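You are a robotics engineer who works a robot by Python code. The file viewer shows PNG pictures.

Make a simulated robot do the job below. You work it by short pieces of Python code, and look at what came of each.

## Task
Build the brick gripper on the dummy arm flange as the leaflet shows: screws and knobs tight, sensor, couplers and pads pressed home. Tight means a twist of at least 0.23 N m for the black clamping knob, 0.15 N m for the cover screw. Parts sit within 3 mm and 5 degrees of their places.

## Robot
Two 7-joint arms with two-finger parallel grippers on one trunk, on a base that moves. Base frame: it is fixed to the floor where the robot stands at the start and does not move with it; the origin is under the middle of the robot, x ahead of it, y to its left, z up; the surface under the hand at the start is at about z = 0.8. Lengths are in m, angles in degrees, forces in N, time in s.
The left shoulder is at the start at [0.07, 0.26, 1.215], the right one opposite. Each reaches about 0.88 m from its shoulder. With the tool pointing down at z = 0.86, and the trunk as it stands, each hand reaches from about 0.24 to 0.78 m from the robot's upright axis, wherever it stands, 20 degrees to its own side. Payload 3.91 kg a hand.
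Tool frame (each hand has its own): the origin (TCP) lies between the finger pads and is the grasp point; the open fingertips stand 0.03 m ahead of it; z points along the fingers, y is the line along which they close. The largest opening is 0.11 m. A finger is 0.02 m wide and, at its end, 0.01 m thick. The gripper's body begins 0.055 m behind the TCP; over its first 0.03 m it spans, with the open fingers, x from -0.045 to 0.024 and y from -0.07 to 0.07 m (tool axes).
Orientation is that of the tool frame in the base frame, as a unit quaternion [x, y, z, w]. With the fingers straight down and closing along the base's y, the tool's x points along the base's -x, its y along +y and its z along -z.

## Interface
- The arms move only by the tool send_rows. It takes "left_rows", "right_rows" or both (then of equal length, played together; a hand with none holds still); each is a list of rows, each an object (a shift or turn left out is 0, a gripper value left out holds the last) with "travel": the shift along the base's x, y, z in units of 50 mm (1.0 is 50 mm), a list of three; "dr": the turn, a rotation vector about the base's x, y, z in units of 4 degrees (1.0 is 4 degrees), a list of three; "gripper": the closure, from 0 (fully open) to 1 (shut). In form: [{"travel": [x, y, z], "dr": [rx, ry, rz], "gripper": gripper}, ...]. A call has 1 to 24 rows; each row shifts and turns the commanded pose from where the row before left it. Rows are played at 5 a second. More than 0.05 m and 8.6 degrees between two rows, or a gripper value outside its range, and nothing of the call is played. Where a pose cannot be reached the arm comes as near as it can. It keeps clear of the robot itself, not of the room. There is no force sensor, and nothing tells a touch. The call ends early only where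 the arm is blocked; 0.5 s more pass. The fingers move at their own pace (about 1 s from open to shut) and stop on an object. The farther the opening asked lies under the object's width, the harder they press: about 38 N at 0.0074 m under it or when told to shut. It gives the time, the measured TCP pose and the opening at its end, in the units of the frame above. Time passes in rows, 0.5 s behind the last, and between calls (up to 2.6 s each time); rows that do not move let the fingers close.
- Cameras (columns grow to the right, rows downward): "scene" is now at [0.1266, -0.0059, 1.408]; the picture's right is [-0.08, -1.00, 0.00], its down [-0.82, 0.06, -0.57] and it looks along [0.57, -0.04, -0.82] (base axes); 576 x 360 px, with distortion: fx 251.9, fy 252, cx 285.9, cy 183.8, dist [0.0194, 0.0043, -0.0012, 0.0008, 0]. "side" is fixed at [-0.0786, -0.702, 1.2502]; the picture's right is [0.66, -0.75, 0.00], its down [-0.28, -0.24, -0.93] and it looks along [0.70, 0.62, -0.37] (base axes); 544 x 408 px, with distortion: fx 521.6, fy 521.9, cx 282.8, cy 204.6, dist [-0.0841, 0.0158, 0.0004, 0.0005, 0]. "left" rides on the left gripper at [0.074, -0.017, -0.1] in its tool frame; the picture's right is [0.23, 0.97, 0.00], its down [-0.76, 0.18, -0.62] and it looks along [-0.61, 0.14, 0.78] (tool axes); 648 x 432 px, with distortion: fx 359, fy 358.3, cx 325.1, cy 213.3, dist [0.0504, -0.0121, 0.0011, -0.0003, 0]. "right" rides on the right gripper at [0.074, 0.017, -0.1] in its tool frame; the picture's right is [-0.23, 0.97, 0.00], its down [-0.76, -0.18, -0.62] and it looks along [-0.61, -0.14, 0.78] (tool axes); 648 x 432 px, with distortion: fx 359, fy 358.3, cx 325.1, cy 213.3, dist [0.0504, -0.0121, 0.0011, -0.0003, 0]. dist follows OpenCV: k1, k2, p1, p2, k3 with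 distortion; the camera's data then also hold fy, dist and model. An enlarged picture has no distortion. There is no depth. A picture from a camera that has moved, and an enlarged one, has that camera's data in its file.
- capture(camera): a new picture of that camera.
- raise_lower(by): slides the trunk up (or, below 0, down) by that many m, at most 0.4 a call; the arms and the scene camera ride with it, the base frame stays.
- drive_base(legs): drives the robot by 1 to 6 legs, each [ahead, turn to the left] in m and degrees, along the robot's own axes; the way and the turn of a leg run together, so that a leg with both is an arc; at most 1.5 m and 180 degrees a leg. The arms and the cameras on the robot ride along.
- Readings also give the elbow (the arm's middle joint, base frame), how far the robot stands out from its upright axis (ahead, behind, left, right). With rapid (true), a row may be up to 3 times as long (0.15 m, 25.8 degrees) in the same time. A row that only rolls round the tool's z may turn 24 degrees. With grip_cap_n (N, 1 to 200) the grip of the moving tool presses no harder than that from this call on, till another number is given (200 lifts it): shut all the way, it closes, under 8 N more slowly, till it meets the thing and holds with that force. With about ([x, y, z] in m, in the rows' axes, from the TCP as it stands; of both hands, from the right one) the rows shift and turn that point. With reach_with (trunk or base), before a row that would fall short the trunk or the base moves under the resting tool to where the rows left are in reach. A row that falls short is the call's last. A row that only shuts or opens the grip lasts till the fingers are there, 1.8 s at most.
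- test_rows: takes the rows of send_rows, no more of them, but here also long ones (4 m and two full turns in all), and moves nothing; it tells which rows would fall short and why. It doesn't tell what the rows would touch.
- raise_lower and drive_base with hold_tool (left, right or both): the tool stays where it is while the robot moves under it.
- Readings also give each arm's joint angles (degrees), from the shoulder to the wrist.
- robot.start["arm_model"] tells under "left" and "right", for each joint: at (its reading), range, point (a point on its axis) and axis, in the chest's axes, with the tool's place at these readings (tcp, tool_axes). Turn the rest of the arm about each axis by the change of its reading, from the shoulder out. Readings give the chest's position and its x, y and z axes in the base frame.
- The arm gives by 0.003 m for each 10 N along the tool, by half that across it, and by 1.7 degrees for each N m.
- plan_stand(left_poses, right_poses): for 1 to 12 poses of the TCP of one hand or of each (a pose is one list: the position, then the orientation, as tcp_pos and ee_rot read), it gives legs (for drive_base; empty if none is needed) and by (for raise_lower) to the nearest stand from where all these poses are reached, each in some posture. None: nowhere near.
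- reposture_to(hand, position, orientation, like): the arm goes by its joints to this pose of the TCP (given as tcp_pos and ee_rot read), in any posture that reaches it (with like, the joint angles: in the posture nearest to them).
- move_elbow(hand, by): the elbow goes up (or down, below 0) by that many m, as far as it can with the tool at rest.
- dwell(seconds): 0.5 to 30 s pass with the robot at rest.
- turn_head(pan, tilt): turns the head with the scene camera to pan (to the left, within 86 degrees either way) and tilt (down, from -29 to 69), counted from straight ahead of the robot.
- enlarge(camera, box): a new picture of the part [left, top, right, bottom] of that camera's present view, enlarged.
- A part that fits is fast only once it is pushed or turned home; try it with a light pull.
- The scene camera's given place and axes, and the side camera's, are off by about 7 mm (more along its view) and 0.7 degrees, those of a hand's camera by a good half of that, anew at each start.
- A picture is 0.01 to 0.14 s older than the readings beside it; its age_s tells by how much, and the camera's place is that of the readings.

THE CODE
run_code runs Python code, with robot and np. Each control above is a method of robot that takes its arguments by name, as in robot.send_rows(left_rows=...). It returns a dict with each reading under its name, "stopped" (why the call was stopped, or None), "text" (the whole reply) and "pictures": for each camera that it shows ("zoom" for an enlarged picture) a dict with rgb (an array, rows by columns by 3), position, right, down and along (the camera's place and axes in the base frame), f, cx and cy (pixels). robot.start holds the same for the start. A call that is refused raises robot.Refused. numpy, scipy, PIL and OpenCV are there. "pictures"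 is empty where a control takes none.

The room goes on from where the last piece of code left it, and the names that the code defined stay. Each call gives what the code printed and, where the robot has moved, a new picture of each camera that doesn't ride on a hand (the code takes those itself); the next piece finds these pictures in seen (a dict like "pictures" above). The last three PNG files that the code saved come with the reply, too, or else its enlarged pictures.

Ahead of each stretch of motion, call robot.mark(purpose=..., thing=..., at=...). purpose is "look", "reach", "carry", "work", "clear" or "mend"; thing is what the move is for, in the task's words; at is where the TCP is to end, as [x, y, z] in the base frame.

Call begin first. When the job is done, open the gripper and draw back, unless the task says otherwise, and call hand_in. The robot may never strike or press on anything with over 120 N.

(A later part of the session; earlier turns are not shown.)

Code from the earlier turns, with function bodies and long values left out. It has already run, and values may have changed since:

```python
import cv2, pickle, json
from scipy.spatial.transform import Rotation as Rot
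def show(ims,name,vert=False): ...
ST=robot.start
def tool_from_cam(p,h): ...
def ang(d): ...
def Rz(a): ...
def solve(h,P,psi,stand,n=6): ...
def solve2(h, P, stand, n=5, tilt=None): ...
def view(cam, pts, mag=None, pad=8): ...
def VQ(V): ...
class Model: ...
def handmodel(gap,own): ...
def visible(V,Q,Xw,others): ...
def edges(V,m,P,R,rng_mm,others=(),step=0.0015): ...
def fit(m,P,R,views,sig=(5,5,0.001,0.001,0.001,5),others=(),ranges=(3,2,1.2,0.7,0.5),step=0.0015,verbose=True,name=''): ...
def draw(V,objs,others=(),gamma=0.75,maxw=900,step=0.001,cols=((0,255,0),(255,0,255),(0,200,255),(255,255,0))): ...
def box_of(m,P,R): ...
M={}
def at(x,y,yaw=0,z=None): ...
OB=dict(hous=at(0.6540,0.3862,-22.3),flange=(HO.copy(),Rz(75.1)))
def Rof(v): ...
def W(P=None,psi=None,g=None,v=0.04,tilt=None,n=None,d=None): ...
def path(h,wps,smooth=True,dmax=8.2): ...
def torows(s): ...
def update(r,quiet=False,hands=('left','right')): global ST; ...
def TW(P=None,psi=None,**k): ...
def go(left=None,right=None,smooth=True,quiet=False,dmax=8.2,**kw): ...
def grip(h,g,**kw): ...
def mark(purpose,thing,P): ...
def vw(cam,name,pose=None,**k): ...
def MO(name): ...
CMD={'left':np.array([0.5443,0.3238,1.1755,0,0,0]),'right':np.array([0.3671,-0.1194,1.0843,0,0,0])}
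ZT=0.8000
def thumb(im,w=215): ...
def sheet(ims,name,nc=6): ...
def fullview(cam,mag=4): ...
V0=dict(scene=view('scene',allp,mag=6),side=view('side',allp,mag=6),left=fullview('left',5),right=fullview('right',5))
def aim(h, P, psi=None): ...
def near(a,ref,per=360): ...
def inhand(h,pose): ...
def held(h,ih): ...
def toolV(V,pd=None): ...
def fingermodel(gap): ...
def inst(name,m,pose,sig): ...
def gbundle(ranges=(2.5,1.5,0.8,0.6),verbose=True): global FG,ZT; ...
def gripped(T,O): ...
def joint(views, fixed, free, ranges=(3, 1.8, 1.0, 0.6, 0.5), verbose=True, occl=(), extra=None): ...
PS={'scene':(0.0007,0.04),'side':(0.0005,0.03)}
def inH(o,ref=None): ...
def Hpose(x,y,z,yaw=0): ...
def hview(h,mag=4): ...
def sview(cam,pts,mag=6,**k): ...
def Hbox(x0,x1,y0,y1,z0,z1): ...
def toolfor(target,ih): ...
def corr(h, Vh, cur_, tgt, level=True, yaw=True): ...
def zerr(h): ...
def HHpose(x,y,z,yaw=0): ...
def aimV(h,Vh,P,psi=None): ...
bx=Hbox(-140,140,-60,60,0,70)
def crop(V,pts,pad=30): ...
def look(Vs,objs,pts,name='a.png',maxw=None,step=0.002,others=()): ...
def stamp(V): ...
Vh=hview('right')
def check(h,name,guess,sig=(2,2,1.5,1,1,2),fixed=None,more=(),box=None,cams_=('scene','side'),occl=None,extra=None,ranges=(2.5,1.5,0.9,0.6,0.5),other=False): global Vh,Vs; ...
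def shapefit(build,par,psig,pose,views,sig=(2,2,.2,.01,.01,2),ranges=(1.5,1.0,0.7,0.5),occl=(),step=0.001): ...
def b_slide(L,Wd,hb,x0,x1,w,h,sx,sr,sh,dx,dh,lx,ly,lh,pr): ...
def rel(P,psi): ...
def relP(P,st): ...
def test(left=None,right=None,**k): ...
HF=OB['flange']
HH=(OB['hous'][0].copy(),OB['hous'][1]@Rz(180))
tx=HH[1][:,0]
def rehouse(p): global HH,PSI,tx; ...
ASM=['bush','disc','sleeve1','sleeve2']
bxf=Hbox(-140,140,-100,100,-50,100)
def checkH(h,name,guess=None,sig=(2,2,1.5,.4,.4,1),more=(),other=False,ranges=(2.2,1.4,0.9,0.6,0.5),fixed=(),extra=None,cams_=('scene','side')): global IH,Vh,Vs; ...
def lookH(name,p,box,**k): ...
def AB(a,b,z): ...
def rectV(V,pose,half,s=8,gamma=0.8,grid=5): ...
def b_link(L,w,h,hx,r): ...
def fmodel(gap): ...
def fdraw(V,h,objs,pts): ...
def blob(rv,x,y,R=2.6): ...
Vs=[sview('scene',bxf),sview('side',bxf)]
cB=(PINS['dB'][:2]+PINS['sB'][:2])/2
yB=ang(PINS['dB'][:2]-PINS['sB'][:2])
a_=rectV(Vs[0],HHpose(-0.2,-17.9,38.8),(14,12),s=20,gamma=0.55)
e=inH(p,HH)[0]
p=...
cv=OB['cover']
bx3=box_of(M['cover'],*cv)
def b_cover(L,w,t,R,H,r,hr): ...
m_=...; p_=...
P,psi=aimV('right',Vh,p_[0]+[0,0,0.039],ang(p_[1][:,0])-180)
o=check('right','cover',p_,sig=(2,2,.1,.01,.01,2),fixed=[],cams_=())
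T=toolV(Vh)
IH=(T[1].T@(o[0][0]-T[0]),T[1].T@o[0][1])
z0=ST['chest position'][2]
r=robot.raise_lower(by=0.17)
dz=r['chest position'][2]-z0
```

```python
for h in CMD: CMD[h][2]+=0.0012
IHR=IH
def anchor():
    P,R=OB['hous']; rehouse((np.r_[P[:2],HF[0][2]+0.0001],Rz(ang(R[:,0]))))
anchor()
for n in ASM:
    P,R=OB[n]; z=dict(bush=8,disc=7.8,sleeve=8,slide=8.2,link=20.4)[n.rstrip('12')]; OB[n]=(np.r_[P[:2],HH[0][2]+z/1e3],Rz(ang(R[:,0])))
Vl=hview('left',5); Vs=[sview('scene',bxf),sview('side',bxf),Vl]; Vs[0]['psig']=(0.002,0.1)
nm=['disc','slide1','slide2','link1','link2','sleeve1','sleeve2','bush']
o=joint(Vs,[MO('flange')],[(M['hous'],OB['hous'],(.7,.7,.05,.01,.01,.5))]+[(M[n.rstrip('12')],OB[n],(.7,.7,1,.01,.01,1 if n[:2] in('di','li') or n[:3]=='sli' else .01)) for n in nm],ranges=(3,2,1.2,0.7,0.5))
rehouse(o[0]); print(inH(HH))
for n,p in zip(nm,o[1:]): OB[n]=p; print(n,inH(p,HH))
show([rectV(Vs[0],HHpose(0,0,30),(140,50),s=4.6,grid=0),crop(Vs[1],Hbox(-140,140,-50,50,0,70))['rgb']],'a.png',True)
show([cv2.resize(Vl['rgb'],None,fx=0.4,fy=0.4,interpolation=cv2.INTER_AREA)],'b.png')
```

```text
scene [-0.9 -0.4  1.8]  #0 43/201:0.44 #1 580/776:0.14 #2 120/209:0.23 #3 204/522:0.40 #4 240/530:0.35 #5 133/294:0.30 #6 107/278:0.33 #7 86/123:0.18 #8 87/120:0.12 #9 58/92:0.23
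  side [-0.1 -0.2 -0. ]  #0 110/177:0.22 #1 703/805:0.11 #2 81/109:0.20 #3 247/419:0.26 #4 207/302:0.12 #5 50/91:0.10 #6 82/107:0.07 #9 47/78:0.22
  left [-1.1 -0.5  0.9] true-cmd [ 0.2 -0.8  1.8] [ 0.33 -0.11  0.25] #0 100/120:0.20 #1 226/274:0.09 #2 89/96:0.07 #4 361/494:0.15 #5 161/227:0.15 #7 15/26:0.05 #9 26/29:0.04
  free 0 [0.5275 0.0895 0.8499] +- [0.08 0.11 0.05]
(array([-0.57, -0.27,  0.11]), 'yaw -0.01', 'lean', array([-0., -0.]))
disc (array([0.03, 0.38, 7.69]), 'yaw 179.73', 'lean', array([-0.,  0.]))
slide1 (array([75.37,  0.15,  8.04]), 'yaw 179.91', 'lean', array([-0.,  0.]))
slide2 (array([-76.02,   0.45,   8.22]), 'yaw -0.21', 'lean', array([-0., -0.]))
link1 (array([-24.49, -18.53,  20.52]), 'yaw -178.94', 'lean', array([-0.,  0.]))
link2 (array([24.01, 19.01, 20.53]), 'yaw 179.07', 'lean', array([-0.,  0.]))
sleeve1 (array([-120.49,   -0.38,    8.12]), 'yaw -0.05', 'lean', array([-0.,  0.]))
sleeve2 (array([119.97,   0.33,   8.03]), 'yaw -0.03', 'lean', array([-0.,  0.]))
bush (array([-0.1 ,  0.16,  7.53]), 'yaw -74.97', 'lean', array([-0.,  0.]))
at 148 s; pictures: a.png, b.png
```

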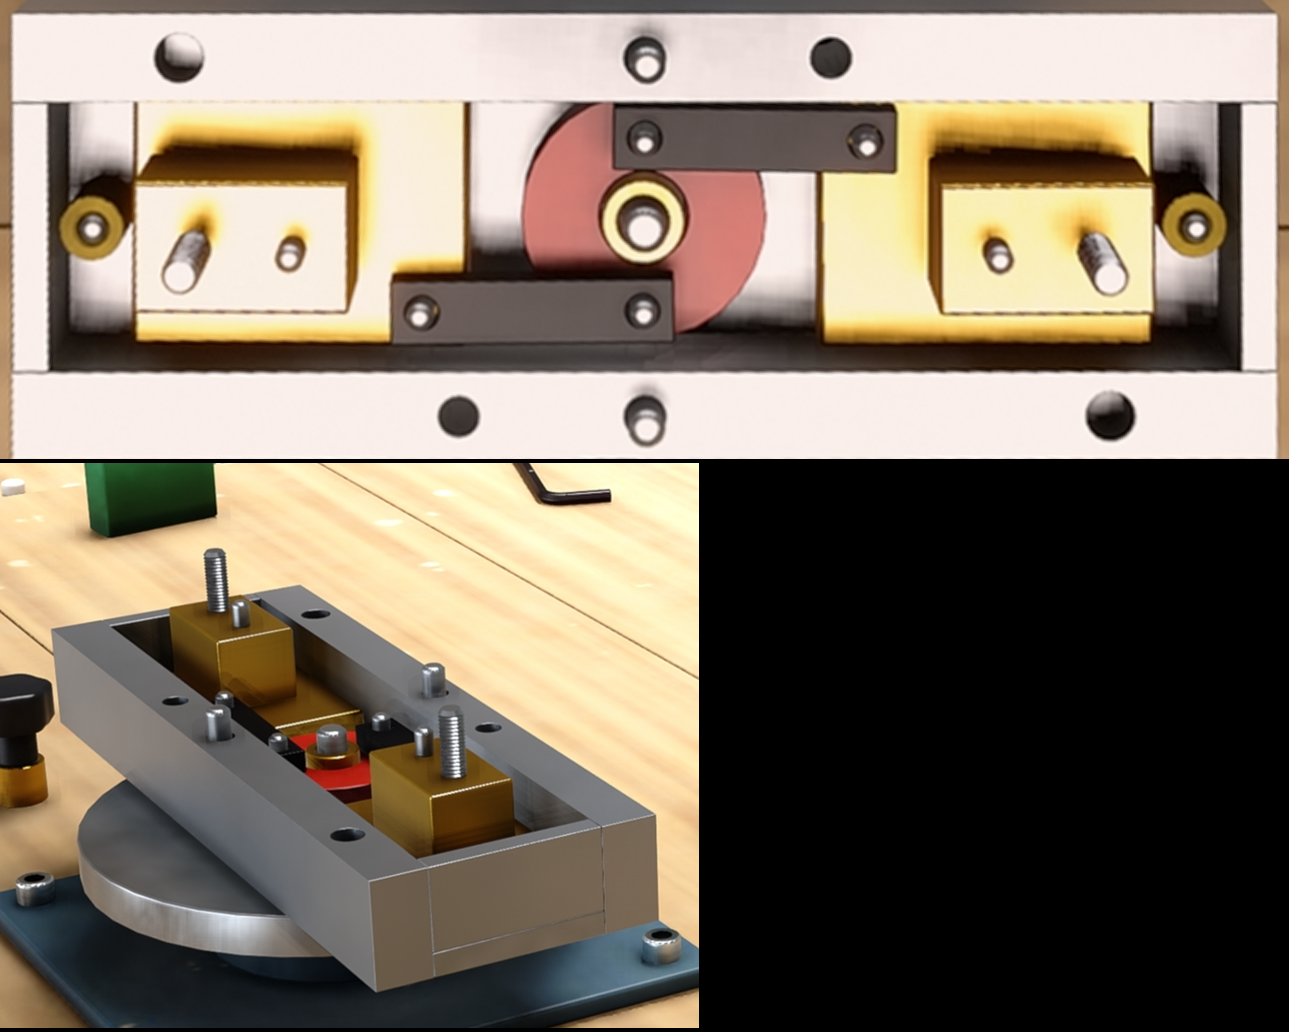

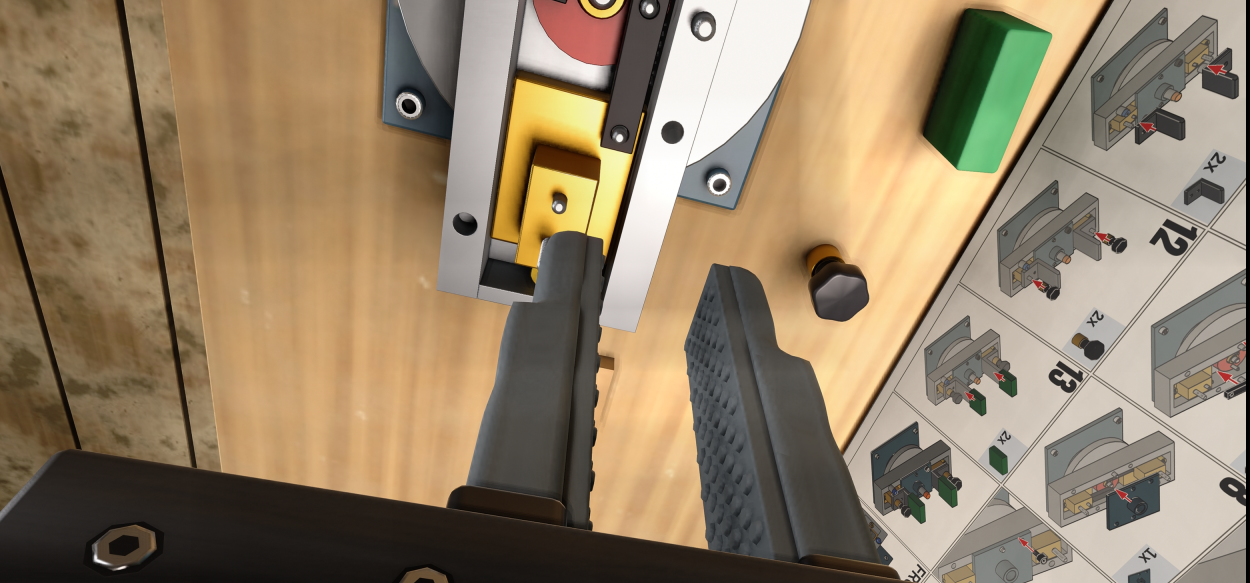

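```python
PS['scene']=(0.0015,0.06); IH=IHR
P,psi=toolfor(Hpose(0,0,53,0),IH); psi=near(psi,-105); P=P+[-0.0005,-0.001,0.001]; print(P,psi)
wl=[W(AB(0.47,0.57,0.96),-105,g=0.036)]
wr=[W(AB(0.60,-0.19,0.995),-165,v=0.035),W(P+[0,0,0.04],psi,v=0.04),W(P,v=0.014)]
test(left=[TW(w['P'],w['psi'],d=w['d'],n=2) for w in wl],right=[TW(w['P'],w['psi'],d=w['d'],n=2) for w in wr])
mark('carry','cover',P-[0,0,0.017])
go(left=wl,right=wr,grip_cap_n=200)
p=checkH('right','cover',sig=(2,2,1.5,.3,.3,1))
print('to flange',inH(p))
lookH('cover',p,Hbox(-75,75,-60,60,30,80))
```

```text
[0.5266 0.0878 0.9429] -105.06608896863497
every row is in reach
t=153.0 left cmd [   0.6008    0.43      0.96   -105.    ] read-cmd [ 1.  -0.6  2.2] [ 0.32 -0.04  0.05] cam-cmd [0.4 1.  3.4] [ 0.25 -0.06  0.05] gap 36.0 q [81, 56, -124, 135, -62, -32, 72]
t=153.0 right cmd [   0.5266    0.0878    0.9429 -105.0661] read-cmd [ 1.2  2.  -2.3] [ 0.32 -0.04 -0.37] cam-cmd [-1.1  2.2 -1.2] [ 0.17  0.07 -0.51] gap 29.5 q [79, -8, -119, 112, -68, -20, -60]
  right [ 0.9 -0.6  1.1] true-cmd [-0.2  1.6 -0.1] [ 0.28  0.01 -0.4 ] #0 78/92:0.08 #1 194/201:0.06
  scene [-0.2 -0.2  0.3]  #0 29/128:0.62 #1 113/152:0.14 #2 366/474:0.08
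  side [-0.2 -0.1  0. ]  #0 106/138:0.12 #1 280/337:0.18 #2 537/607:0.10
  free 0 [0.5268 0.0907 0.9036] +- [0.11 0.15 0.1 ]
>> cover in housing: (array([ 0.83,  1.04, 53.63]), 'yaw -0.46', 'lean', array([-0.11,  0.09])) in hand: [ 1.2   0.12 39.13]
to flange (array([ 0.48,  0.73, 53.79]), 'yaw -0.47', 'lean', array([-0.1 ,  0.09]))
at 153 s; pictures: scene, side, a.png
```

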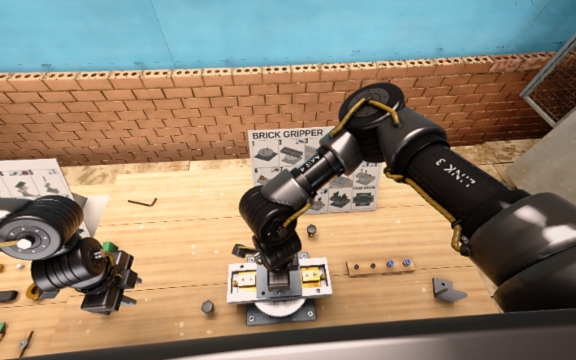

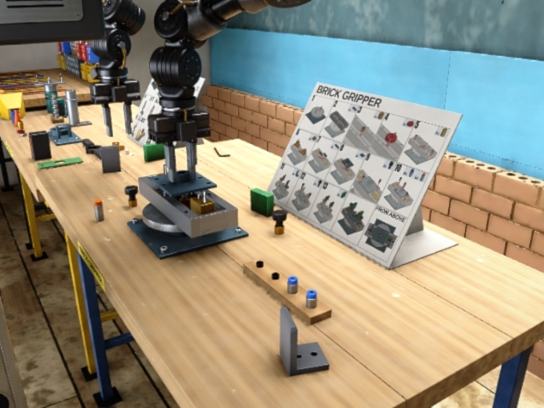

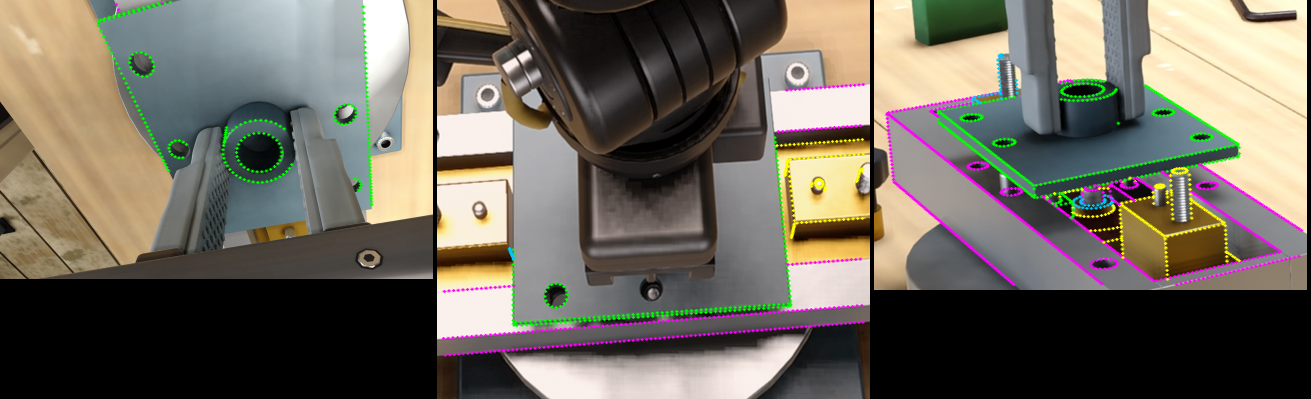

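```python
anchor()
k=corr('right',Vh,p,HHpose(0.15,0.15,47.5,0),level=False)
go(right=[W(**k,v=0.003),W(d=[0,0,-5.5],v=0.003)])
p=checkH('right','cover',sig=(2,2,1.5,.3,.3,1))
if inH(p,HH)[0][2]<43.5:
    anchor(); k=corr('right',Vh,p,HHpose(0,0,35.7,0),level=False)
    go(right=[W(**k,v=0.003)])
    p=checkH('right','cover',sig=(2,2,1.5,.3,.3,1))
lookH('cover',p,Hbox(-75,75,-60,60,30,80))
```

```text
t=154.5 right cmd [   0.5273    0.0869    0.9312 -104.6099] read-cmd [0.5 1.8 0.1] [ 0.25  0.05 -0.34] cam-cmd [ 0.1  1.4 -0.4] [ 0.17  0.05 -0.39] gap 29.5 q [78, -8, -120, 110, -67, -21, -62]
  right [-0.2  0.1  0.6] true-cmd [-0.1  1.5  0.2] [ 0.25  0.05 -0.38] #0 89/100:0.09 #1 216/223:0.05
  scene [-0.2 -0.3  0.4]  #0 25/125:0.54 #1 100/151:0.14 #2 375/476:0.07
  side [-0.2 -0.1 -0. ]  #0 101/133:0.11 #1 253/328:0.18 #2 511/575:0.10
  free 0 [0.5276 0.0897 0.8922] +- [0.1  0.13 0.1 ]
>> cover in housing: (array([-0.01, -0.01, 42.28]), 'yaw 0.04', 'lean', array([-0.  ,  0.02])) in hand: [ 1.17  0.12 39.12]
t=155.6 right cmd [   0.5273    0.0869    0.9245 -104.6528] read-cmd [-0.2  2.3  1.4] [ 0.18  0.14 -0.21] cam-cmd [-1.6  1.2  1.3] [ 0.26  0.22 -0.36] gap 29.5 q [77, -8, -120, 110, -66, -21, -63]
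  right [ 1.1  0.1 -0.2] true-cmd [-0.6  1.3  1. ] [ 0.28  0.15 -0.28] #0 128/139:0.09 #1 218/225:0.06
  scene [-0.1 -0.4  0.3]  #0 27/123:0.54 #1 110/150:0.10 #2 332/443:0.08
  side [-0.2 -0.1 -0. ]  #0 114/169:0.16 #1 251/304:0.15 #2 504/561:0.12
  free 0 [0.527  0.0895 0.8865] +- [0.08 0.09 0.1 ]
>> cover in housing: (array([-0.23,  0.47, 36.59]), 'yaw 0.11', 'lean', array([-0.02, -0.08])) in hand: [ 1.21  0.1  39.08]
at 156 s; pictures: scene, side, a.png
```

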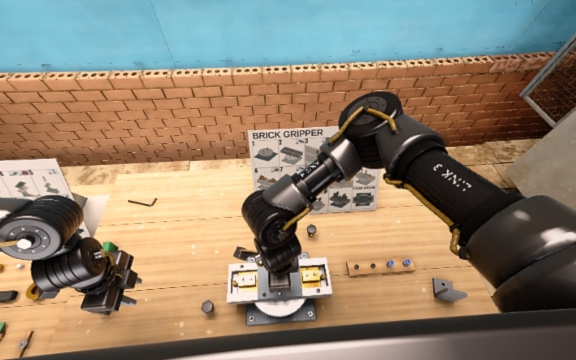

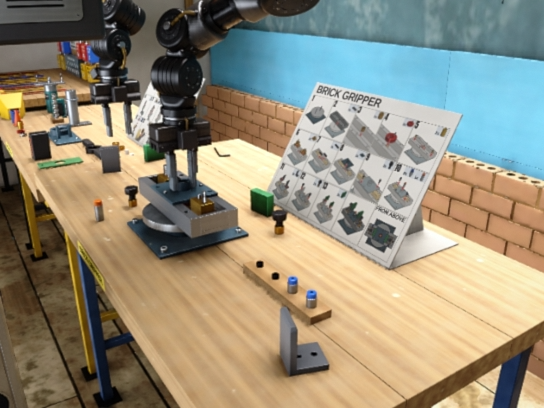

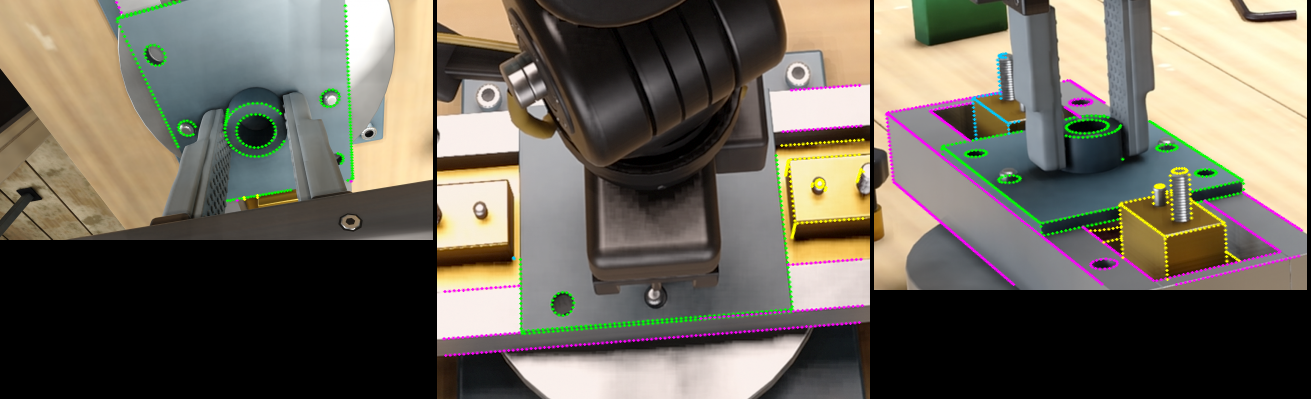

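```python
anchor(); OB['cover']=p; ASM.append('cover')
sp=OB['screw1'][0]; print(sp,OB['screw2'][0])
mark('clear','cover',CMD['right'][:3]+[0,0,0.04])
grip('right',0.038,quiet=True)
mark('reach','cover screw',sp+[0,0,0.032])
go(right=[W(d=[0,0,14],v=0.014),W(d=[0,0,26],v=0.028),W(AB(0.52,0.05,0.955),-75,g=0.026),W(sp+[0,0,0.09],-62,v=0.035),W(sp+[0,0,0.05],v=0.02)])
bx3=np.vstack([box_of(M[n.rstrip('12')],*OB[n]) for n in['screw1','screw2','coupler1','coupler2']])
o=check('right','screw1',OB['screw1'],sig=(1.5,1.5,.3,.01,.01,.01),fixed=[MO('hous'),MO('screw2'),MO('coupler1'),MO('coupler2')],box=np.vstack([bx3,bx]),occl=[MO(n) for n in ASM])
look(Vs,[(M['screw'],o[0])],box_of(M['screw'],*o[0]),step=0.001)
```

```text
[ 0.5009 -0.146   0.8132] [ 0.488  -0.1944  0.8132]
t=159.6 right cmd [  0.5009  -0.146    0.8632 -62.    ] read-cmd [ 0.9  1.3 -0. ] [-0.2   0.12 -0.42] cam-cmd [ 0.1  0.5 -0.3] [-0.06  0.07 -0.42] gap 26.4 q [72, 31, -126, 114, -52, -32, -146]
  right [0.5 1.  0.3] true-cmd [0.6 1.6 0.1] [-0.13  0.1  -0.42] #4 78/79:0.12
  scene [ 0.1 -0.4 -0.3]  #0 406/581:0.12 #2 12/37:0.51 #3 92/131:0.11
  side [ 0.  -0.1  0.1]  #0 421/525:0.15 #1 52/80:0.21 #2 100/131:0.06 #3 101/130:0.09 #4 37/44:0.05
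  free 0 [ 0.5015 -0.1453  0.8135] +- [0.3  0.29 0.22]
  in housing: (array([-233.78,  -35.07,  -36.38]), 'yaw -75.14', 'lean', array([-0., -0.]))
  in hand: [-0.71 -0.36 49.76]
at 160 s; pictures: scene, side, a.png
```

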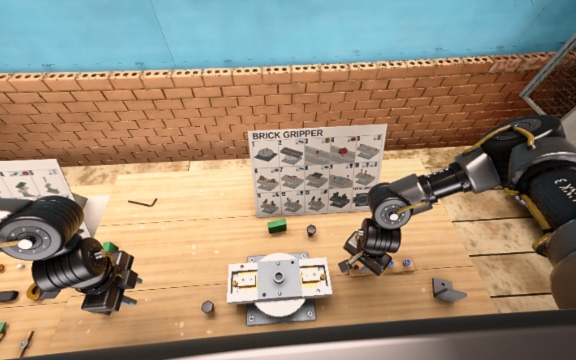

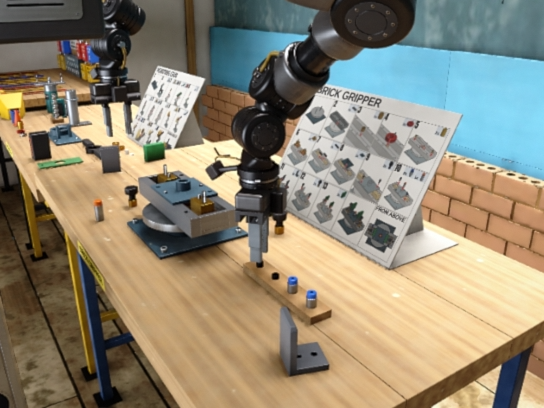

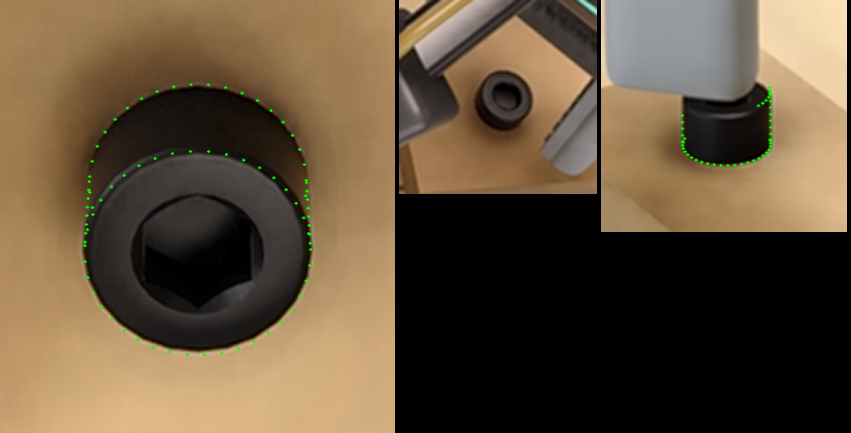

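```python
p_=o[0]
P,_=aimV('right',Vh,p_[0]+[0,0,0.0318])
go(right=[W(P,v=0.008)])
fx=[MO('hous'),MO('screw2'),MO('coupler1'),MO('coupler2')]
o=check('right','screw1',p_,sig=(.5,.5,.15,.01,.01,.01),fixed=fx,box=np.vstack([bx3,bx]),occl=[MO(n) for n in ASM],cams_=('side',))
look(Vs,[(M['screw'],o[0])],box_of(M['screw'],*o[0]),step=0.001)
```

```text
t=160.9 right cmd [  0.5009  -0.1469   0.8453 -62.    ] read-cmd [-0.6  1.9  0.3] [-0.2   0.12 -0.42] cam-cmd [-1.1  1.5  1.1] [-0.21  0.11 -0.49] gap 26.4 q [69, 31, -126, 110, -50, -32, -148]
  right [ 0.7  1.1 -0.6] true-cmd [-0.4  2.5  0.5] [-0.2   0.12 -0.45] #4 73/79:0.12
  side [ 0.  -0.2  0.2]  #0 352/481:0.17 #1 53/80:0.17 #2 102/131:0.08 #3 101/130:0.09 #4 16/17:0.10
  free 0 [ 0.5009 -0.1457  0.8135] +- [0.25 0.24 0.14]
  in housing: (array([-234.24,  -34.62,  -36.39]), 'yaw -75.14', 'lean', array([-0.,  0.]))
  in hand: [-1.29 -0.08 32.29]
at 161 s; pictures: scene, side, a.png
```

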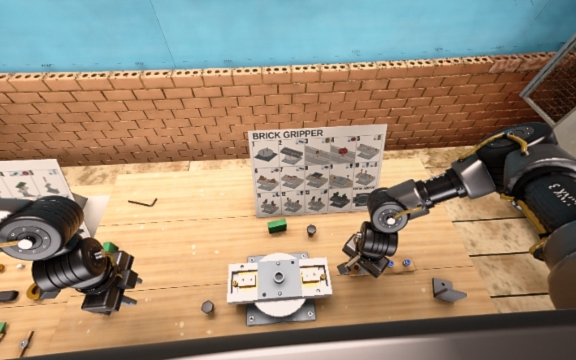

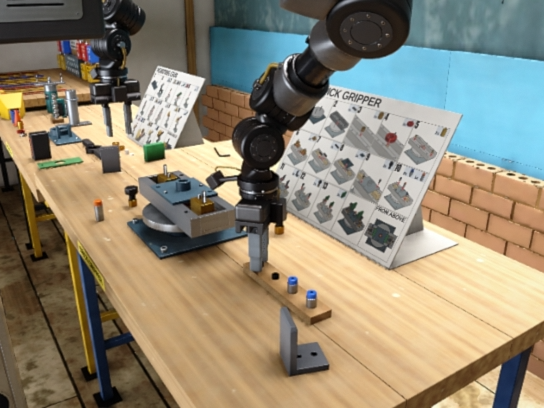

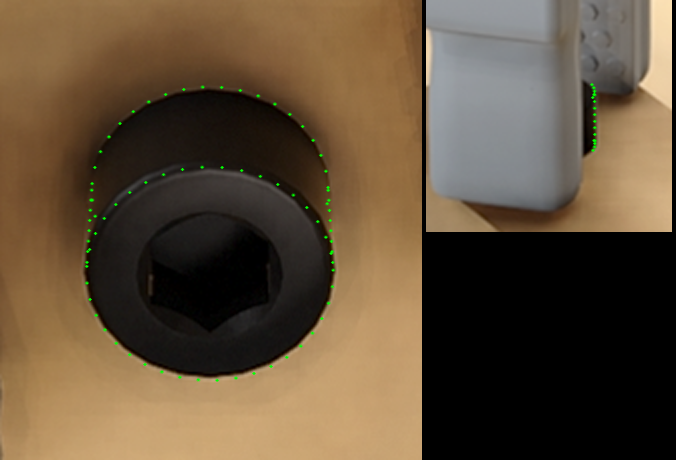

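```python
T=toolV(Vh)
go(right=[W(d=T[1][:,0]*-1.15+[0,0,-0.3],n=1)],smooth=False,quiet=True); grip('right',0.0)
o=check('right','screw1',o[0],sig=(.5,.5,.15,.01,.01,.01),fixed=fx,box=np.vstack([bx3,bx]),occl=[MO(n) for n in ASM],cams_=('side',))
T=toolV(Vh); IH=(T[1].T@(o[0][0]-T[0]),T[1].T@o[0][1])
def Cpose(x,y,z): 
    P,R=OB['cover']; return (P+R@np.array([x,y,z])/1e3,R)
hole1=(HHpose(-40,-38.5,0)[0]+Cpose(-40,-38.5,0)[0])/2; hole1[2]=HH[0][2]+0.042
tg=hole1+[0,0,0.022+0.032]+[0.0002,-0.0016,0]
wps=[W(d=[0,0,22],v=0.008),W(d=[0,5,85],psi=-50,v=0.035),W(tg+[0,0,0.02],-22,v=0.035),W(tg,v=0.012)]
test(right=[TW(w['P'],w['psi'],d=w['d']) for w in wps]+[TW(d=[0,0,-20]),TW(psi=-340,n=8)])
```

```text
t=162.1 right cmd [  0.5014  -0.1479   0.845  -62.    ] read-cmd [0.6 2.5 0.3] [-0.1   0.06 -0.42] cam-cmd [ 0.1  1.7 -0.6] [-0.09  0.1  -0.48] gap 11.6 q [69, 31, -126, 110, -50, -32, -149]
  right [-0.2  0.4  1.8] true-cmd [-0.2  2.1  1.2] [-0.09  0.09 -0.44] #4 30/31:0.11
  side [-0.  -0.2  0.2]  #0 358/479:0.16 #1 53/80:0.18 #2 102/131:0.07 #3 101/130:0.09
  free 0 [ 0.5012 -0.146   0.8135] +- [0.4  0.41 0.15]
  in housing: (array([-234.48,  -34.93,  -36.44]), 'yaw -75.14', 'lean', array([-0.,  0.]))
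  in hand: [-0.05 -0.07 32.74]
every row is in reach
at 162 s; pictures: scene, side, 2963_zoom.png, 2964_zoom.png, 2965_zoom.png
```

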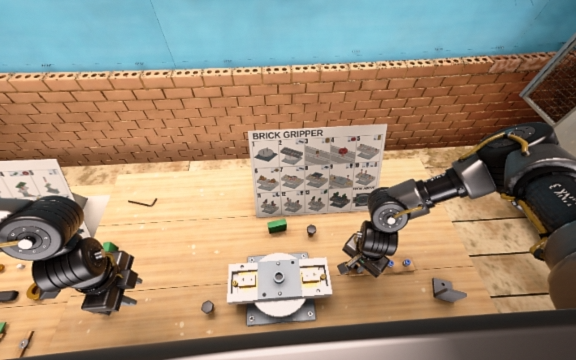

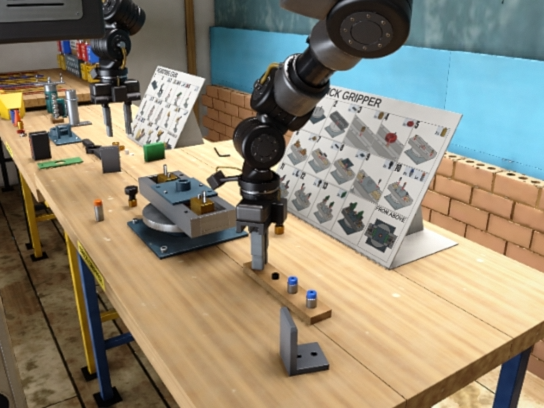

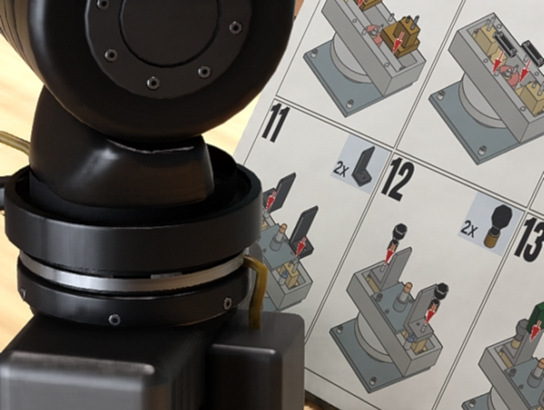

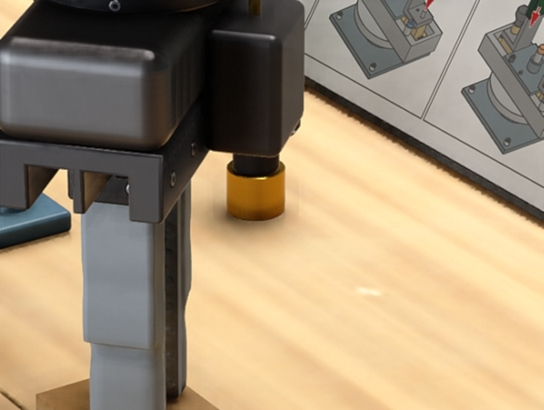

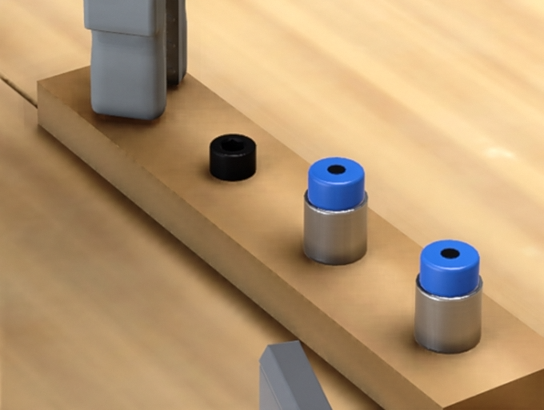

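```python
wps[1]=W(d=[0,5,95],psi=-50,v=0.035)
mark('carry','cover screw',tg-[0,0,0.018])
go(right=wps)
M['screw']=Model().C(0,0,6.4,0,8.6).C(0,0,3.9,-12,0,'s')
occ0=['bush','disc','link1','link2']
p=checkH('right','screw1',sig=(1.5,1.5,1,.3,.3,.01),more=['cover'])
lookH('screw1',p,Hbox(-65,-15,-55,-20,35,80),step=0.001)
```

```text
t=165.6 right cmd [  0.5545   0.0395   0.9459 -22.    ] read-cmd [1.1 2.3 1.5] [-0.2   0.16 -0.15] cam-cmd [1.  0.9 0.5] [-0.19  0.06 -0.26] gap 11.6 q [82, -1, -120, 112, -65, -18, -152]
  right [0.1 0.6 0. ] true-cmd [1.  1.5 0.5] [-0.11  0.17 -0.17] #0 50/54:0.05 #1 37/46:0.04 #2 167/177:0.07 #3 121/133:0.10
  scene [-0.1 -0.3  0.9]  #0 45/165:0.55 #2 399/553:0.09 #3 125/187:0.12
  side [-0.2 -0.2  0. ]  #0 113/169:0.21 #1 7/13:0.22 #2 526/590:0.10 #3 274/353:0.15
  free 0 [0.5547 0.0414 0.9149] +- [0.12 0.11 0.26]
   cover (array([ 0.05,  0.27, 36.25]), 'yaw -0.13', 'lean', array([-0.02, -0.08]))
>> screw1 in housing: (array([-39.63, -38.45,  64.88]), 'yaw -34.97', 'lean', array([0.16, 0.02])) in hand: [ 0.85  0.17 31.55]
at 166 s; pictures: scene, side, a.png
```

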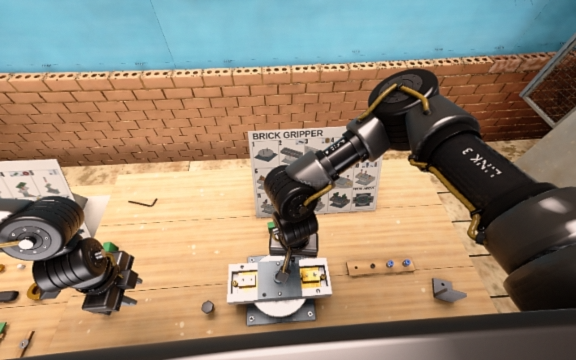

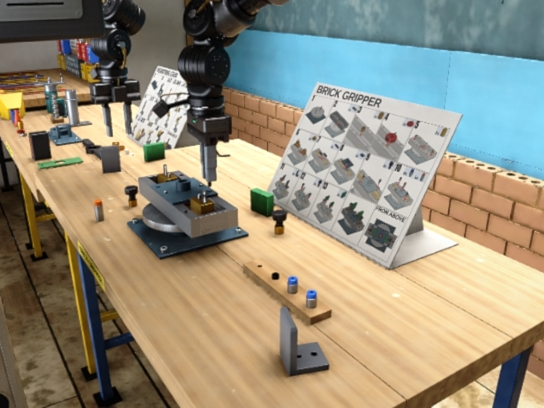

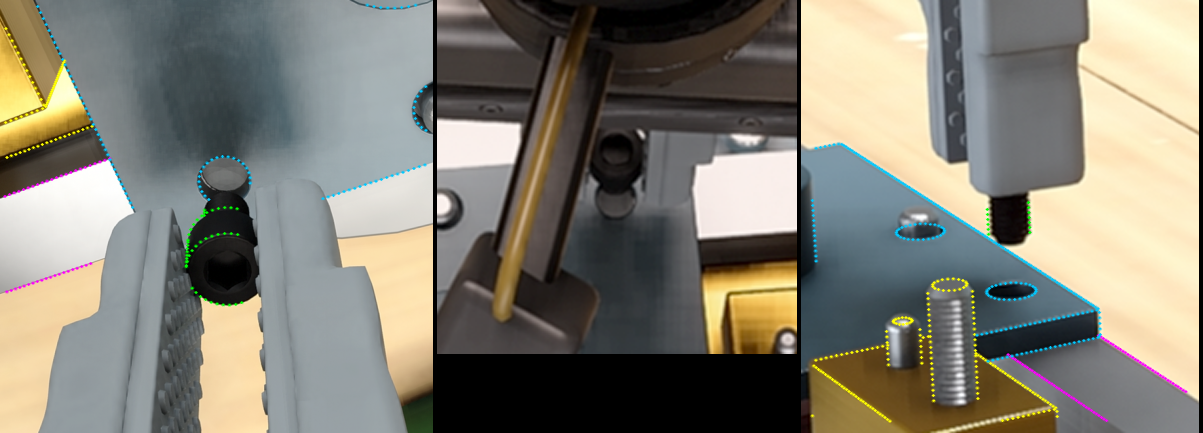

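```python
anchor()
def toolH(): 
    T=toolV(Vh); return inH(T,HH)[0]
go(right=[W(d=np.r_[0,0,-8]-tx*0.35,v=0.004),W(d=[0,0,-7.5],v=0.003)])
def probe(h='right',box=None,name='a.png',pose=None):
    global Vh,Vs
    Vh=hview(h); Vs=[Vh,sview('side',bxf)]
    joint(Vs,[MO('flange'),MO('hous'),MO('cover'),MO('slide1'),MO('slide2')],[],ranges=(2.5,1.5,0.9,0.6),occl=[MO(n) for n in ASM if n not in('cover','slide1','slide2')],verbose=False)
    T=toolV(Vh); e=(T[0]-CMD[h][:3])*1e3
    print('TCP in housing',toolH(),'true-cmd',np.round(e,2),'rot',np.round(np.degrees(Rot.from_matrix(T[1]@Rof(CMD[h]).T).as_rotvec()),2))
    return T
def headview(T,z=23.3,s=16,half=10,gamma=0.5):
    return rectV(Vh,(T[0]+T[1]@[0,0,z/1e3],np.c_[T[1][:,1],T[1][:,0],-T[1][:,2]]),(half,half),s=s,gamma=gamma)
def sideview(P,half=(22,18),s=9,gamma=0.7,V=None):
    V=V or Vs[1]; d=P[:2]-V['position'][:2]; d/=np.linalg.norm(d); ex=np.array([d[1],-d[0],0])
    return rectV(V,(P,np.c_[ex,[0,0,1.],np.cross(ex,[0,0,1.])]),half,s=s,gamma=gamma)
T=probe(); a0=headview(T); b0=sideview(hole1+[0,0,0.01])
go(right=[W(d=[0,0,-3],v=0.0015)])
T=probe(); show([a0,b0,headview(T),sideview(hole1+[0,0,0.01])],'a.png')
```

```text
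t=167.5 right cmd [  0.5544   0.0391   0.9304 -22.    ] read-cmd [0.4 0.8 0.1] [-0.2   0.16 -0.15] cam-cmd [-0.2  1.7 -0.1] [-0.08  0.19 -0.2 ] gap 11.6 q [80, -1, -121, 110, -64, -20, -154]
TCP in housing [-40.5  -38.84  80.61] true-cmd [0.47 1.35 0.11] rot [-0.08  0.11 -0.19]
t=168.4 right cmd [  0.5544   0.0391   0.9274 -22.    ] read-cmd [-0.1  1.7  2.4] [-0.23  0.04 -0.15] cam-cmd [-0.4  1.1  2.1] [-0.21  0.07 -0.32] gap 11.6 q [80, -1, -121, 110, -64, -20, -154]
TCP in housing [-40.17 -38.96  79.68] true-cmd [0.67 1.63 2.18] rot [-0.07  0.08 -0.16]
at 168 s; pictures: scene, side, a.png
```

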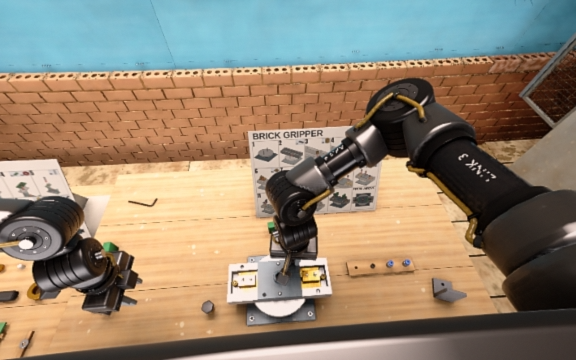

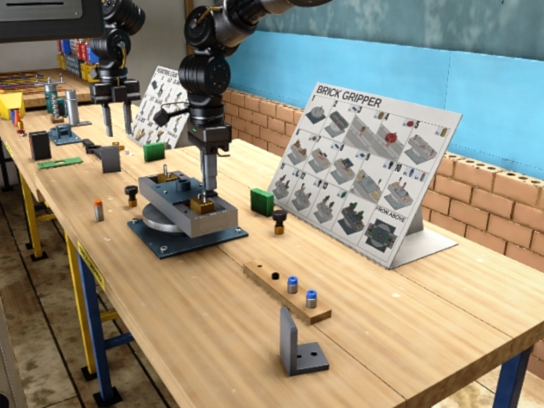

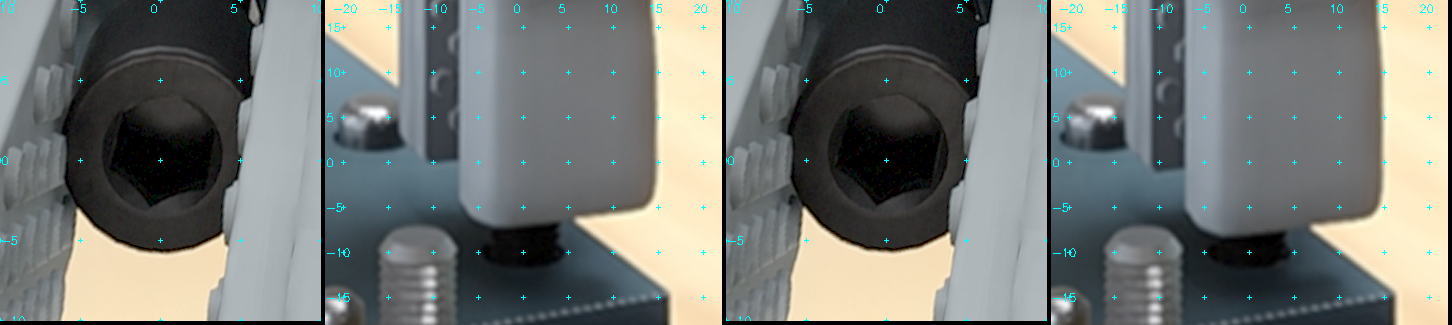

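```python
def roll(h,dpsi,dz=0.0,step=21,**kw):
    n=int(np.ceil(abs(dpsi)/step)); 
    return go(**{h:[W(d=[0,0,dz],psi=CMD[h][3]+dpsi,n=n)]},smooth=False,**kw)
mark('work','cover screw',CMD['right'][:3]-[0,0,0.005])
try: roll('right',-310,-1.0)
except robot.Refused as e:
    print('refused',e); roll('right',-310,0)
T=probe(); show([a0,headview(T),sideview(hole1+[0,0,0.01])],'a.png')
```

```text
t=172.0 right cmd [   0.5544    0.0391    0.9264 -332.    ] read-cmd [-0.2  2.   1.2] [-0.08 -0.14 -0.46] cam-cmd [-0.2  2.7  2.2] [-0.21 -0.03 -0.32] gap 11.6 q [76, 1, -116, 109, -70, -22, 155]
TCP in housing [-39.57 -38.68  78.92] true-cmd [0.55 2.29 2.42] rot [-0.31 -0.08 -0.35]
at 172 s; pictures: scene, side, a.png
```

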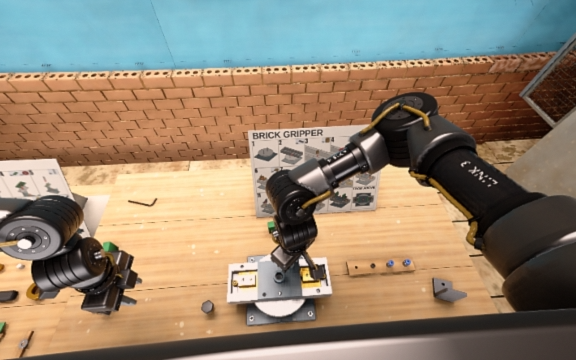

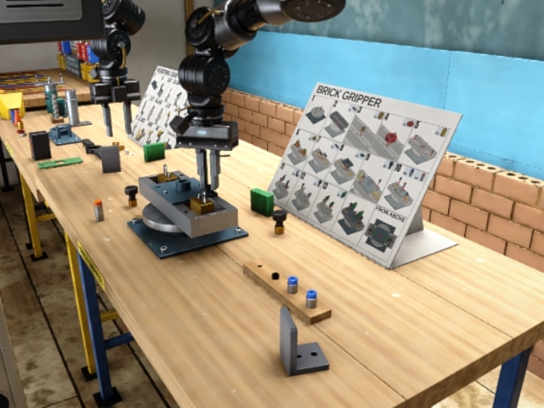

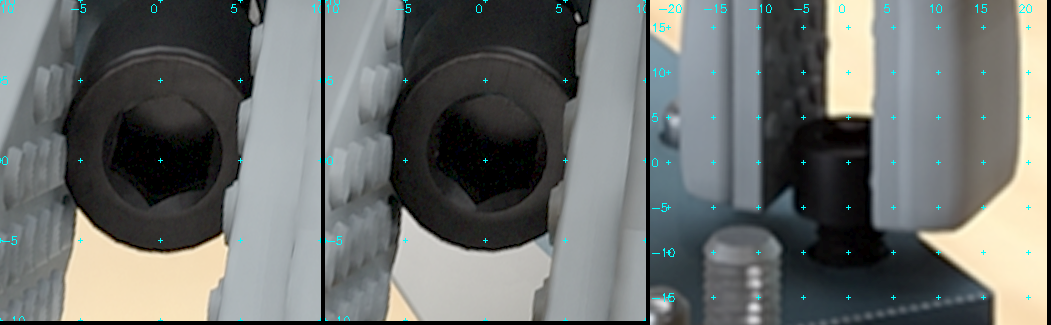

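```python
def stroke(h,start,turn,dz_open=0.0,dz=-1.1,gap=0.020,step=22,quiet=True):
    go(**{h:[W(g=gap,n=1)]},smooth=False,quiet=True)
    roll(h,start-CMD[h][3],dz_open,step=23.6,quiet=True)
    grip(h,0.0,quiet=quiet)
    roll(h,-turn,dz,step=step)
SV=[sideview(hole1+[0,0,0.01],half=(14,14),s=14)]
test(right=[TW(psi=-12,n=8),TW(psi=-342,n=8)])
go(right=[W(d=[0,0,2.0],n=1)],smooth=False,quiet=True)
stroke('right',-12,330)
T=probe(); SV.append(sideview(hole1+[0,0,0.01],half=(14,14),s=14)); show([headview(T)]+SV,'a.png')
```

```text
every row is in reach
t=180.6 right cmd [   0.5544    0.0391    0.9273 -342.    ] read-cmd [ 1.6  2.6 -0.1] [-0.1  -0.13 -0.28] cam-cmd [0.6 1.6 0.4] [ 0.01 -0.11 -0.5 ] gap 12.1 q [74, 2, -114, 109, -72, -23, 164]
TCP in housing [-39.68 -39.1   78.02] true-cmd [0.93 2.07 0.62] rot [-0.06 -0.18 -0.28]
at 181 s; pictures: scene, side, a.png
```

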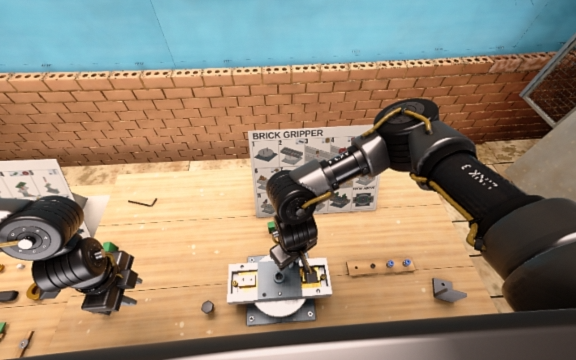

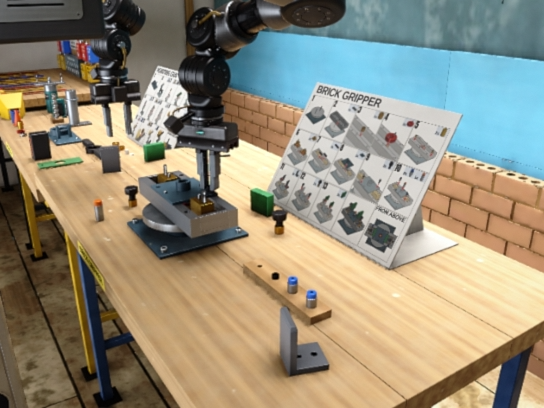

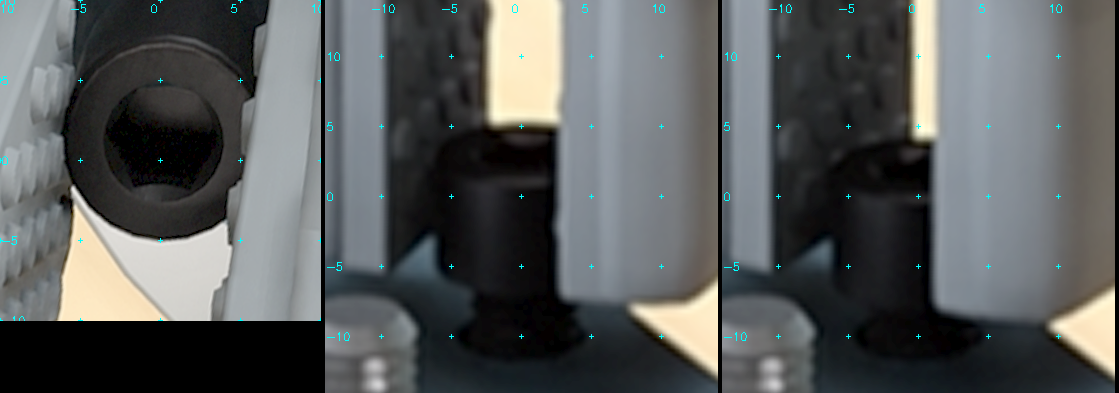

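```python
for i in range(2):
    stroke('right',-12,330,dz=-1.15)
    T=probe(); SV.append(sideview(hole1+[0,0,0.01],half=(14,14),s=14))
show([headview(T)]+SV[-2:],'a.png')
```

```text
t=189.0 right cmd [   0.5544    0.0391    0.9261 -342.    ] read-cmd [1.2 3.3 0.2] [-0.05  0.34 -0.17] cam-cmd [-0.4  1.9 -0.3] [-0.24  0.26 -0.41] gap 11.4 q [73, 3, -112, 108, -73, -23, 163]
TCP in housing [-39.89 -38.88  76.2 ] true-cmd [ 0.67  1.93 -0.05] rot [-0.16  0.19 -0.21]
t=197.2 right cmd [   0.5544    0.0391    0.925  -342.    ] read-cmd [ 0.7  1.7 -0.8] [-0.23 -0.04 -0.86] cam-cmd [ 0.   2.9 -0.2] [-0.19  0.04 -0.86] gap 12.4 q [75, 2, -115, 108, -71, -22, 164]
TCP in housing [-40.12 -38.66  74.73] true-cmd [ 0.4   1.76 -0.37] rot [-0.1  -0.02 -0.66]
at 197 s; pictures: scene, side, a.png
```

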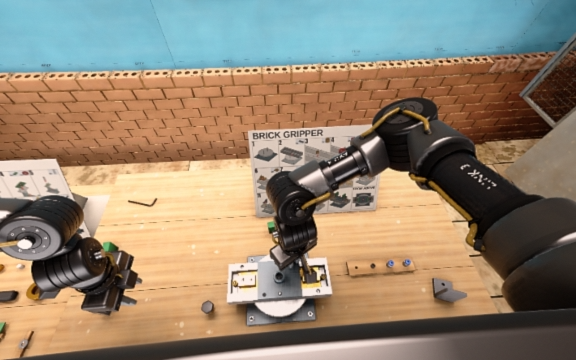

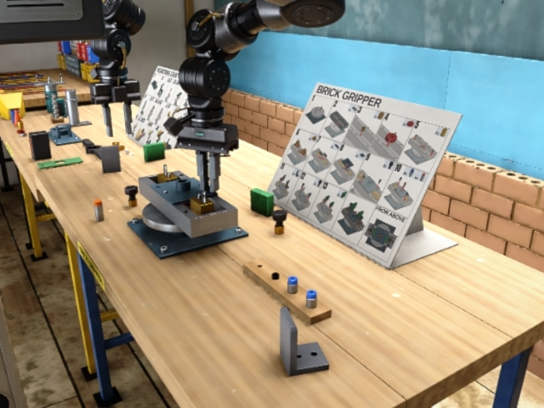

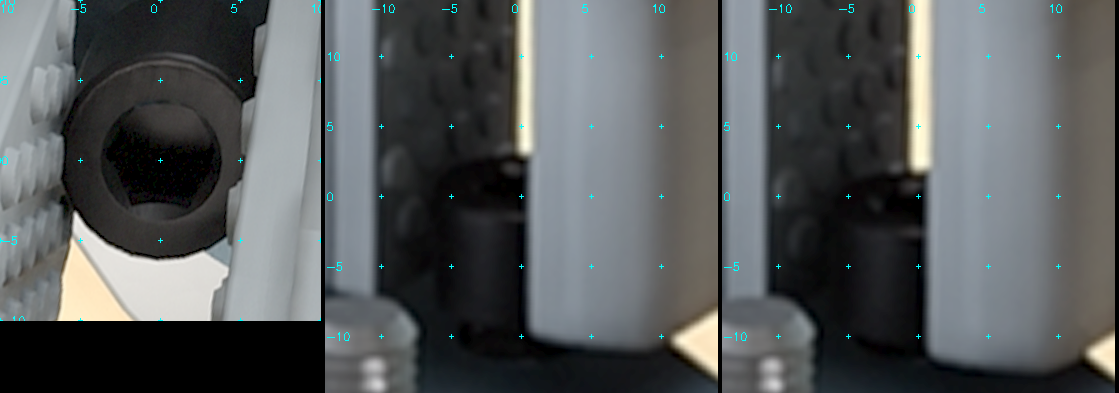

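```python
def hexview(h='right',z=23.3):
    T=tool_from_cam(robot.capture(camera=h)['pictures'][h],h); c=T[0]+T[1]@[0,0,z/1e3]
    acc=0
    for i in range(4):
        V=view(h,c+np.array([[x,y,0] for x in(-.009,.009) for y in(-.009,.009)]),mag=6,pad=3)
        r_=rectV(V,(c,np.c_[T[1][:,1],T[1][:,0],-T[1][:,2]]),(8,8),s=20,gamma=1); acc=acc+r_['im'].astype(float).mean(2)/4
    g=cv2.GaussianBlur(acc,(0,0),1.5); lo,hi=np.percentile(g[80:240,80:240],[1,97]); g=np.clip((g-lo)/(hi-lo+1e-6),0,1.3)/1.3
    return np.repeat((255*g**0.55).astype(np.uint8)[...,None],3,2)
def regrip(h,start,dz=0.0,gap=0.020):
    go(**{h:[W(g=gap,n=1)]},smooth=False,quiet=True); roll(h,start-CMD[h][3],dz,step=23.6,quiet=True); grip(h,0.0)
regrip('right',-12,0.4); x0=hexview()
roll('right',-330,-1.15,step=22); x1=hexview()
T=probe(); show([x0,x1,sideview(hole1+[0,0,0.01],half=(14,14),s=14)],'a.png')
```

```text
t=202.0 right cmd [  0.5544   0.0391   0.9254 -12.    ] read-cmd [ 0.7  2.1 -1.8] [ 0.19 -0.37 -0.06] cam-cmd [-0.3  1.3 -2.7] [ 0.08 -0.13 -0.35] gap 11.5 q [85, -4, -130, 110, -53, -18, -162]
t=205.6 right cmd [   0.5544    0.0391    0.9242 -342.    ] read-cmd [ 0.3  1.1 -3. ] [-0.04  0.23 -0.39] cam-cmd [-0.2  3.4 -1.7] [-0.12  0.15 -0.49] gap 11.5 q [74, 2, -114, 108, -71, -23, 163]
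TCP in housing [-40.22 -38.7   72.52] true-cmd [ 0.4   1.65 -1.83] rot [ 0.03  0.11 -0.26]
at 206 s; pictures: scene, side, a.png
```

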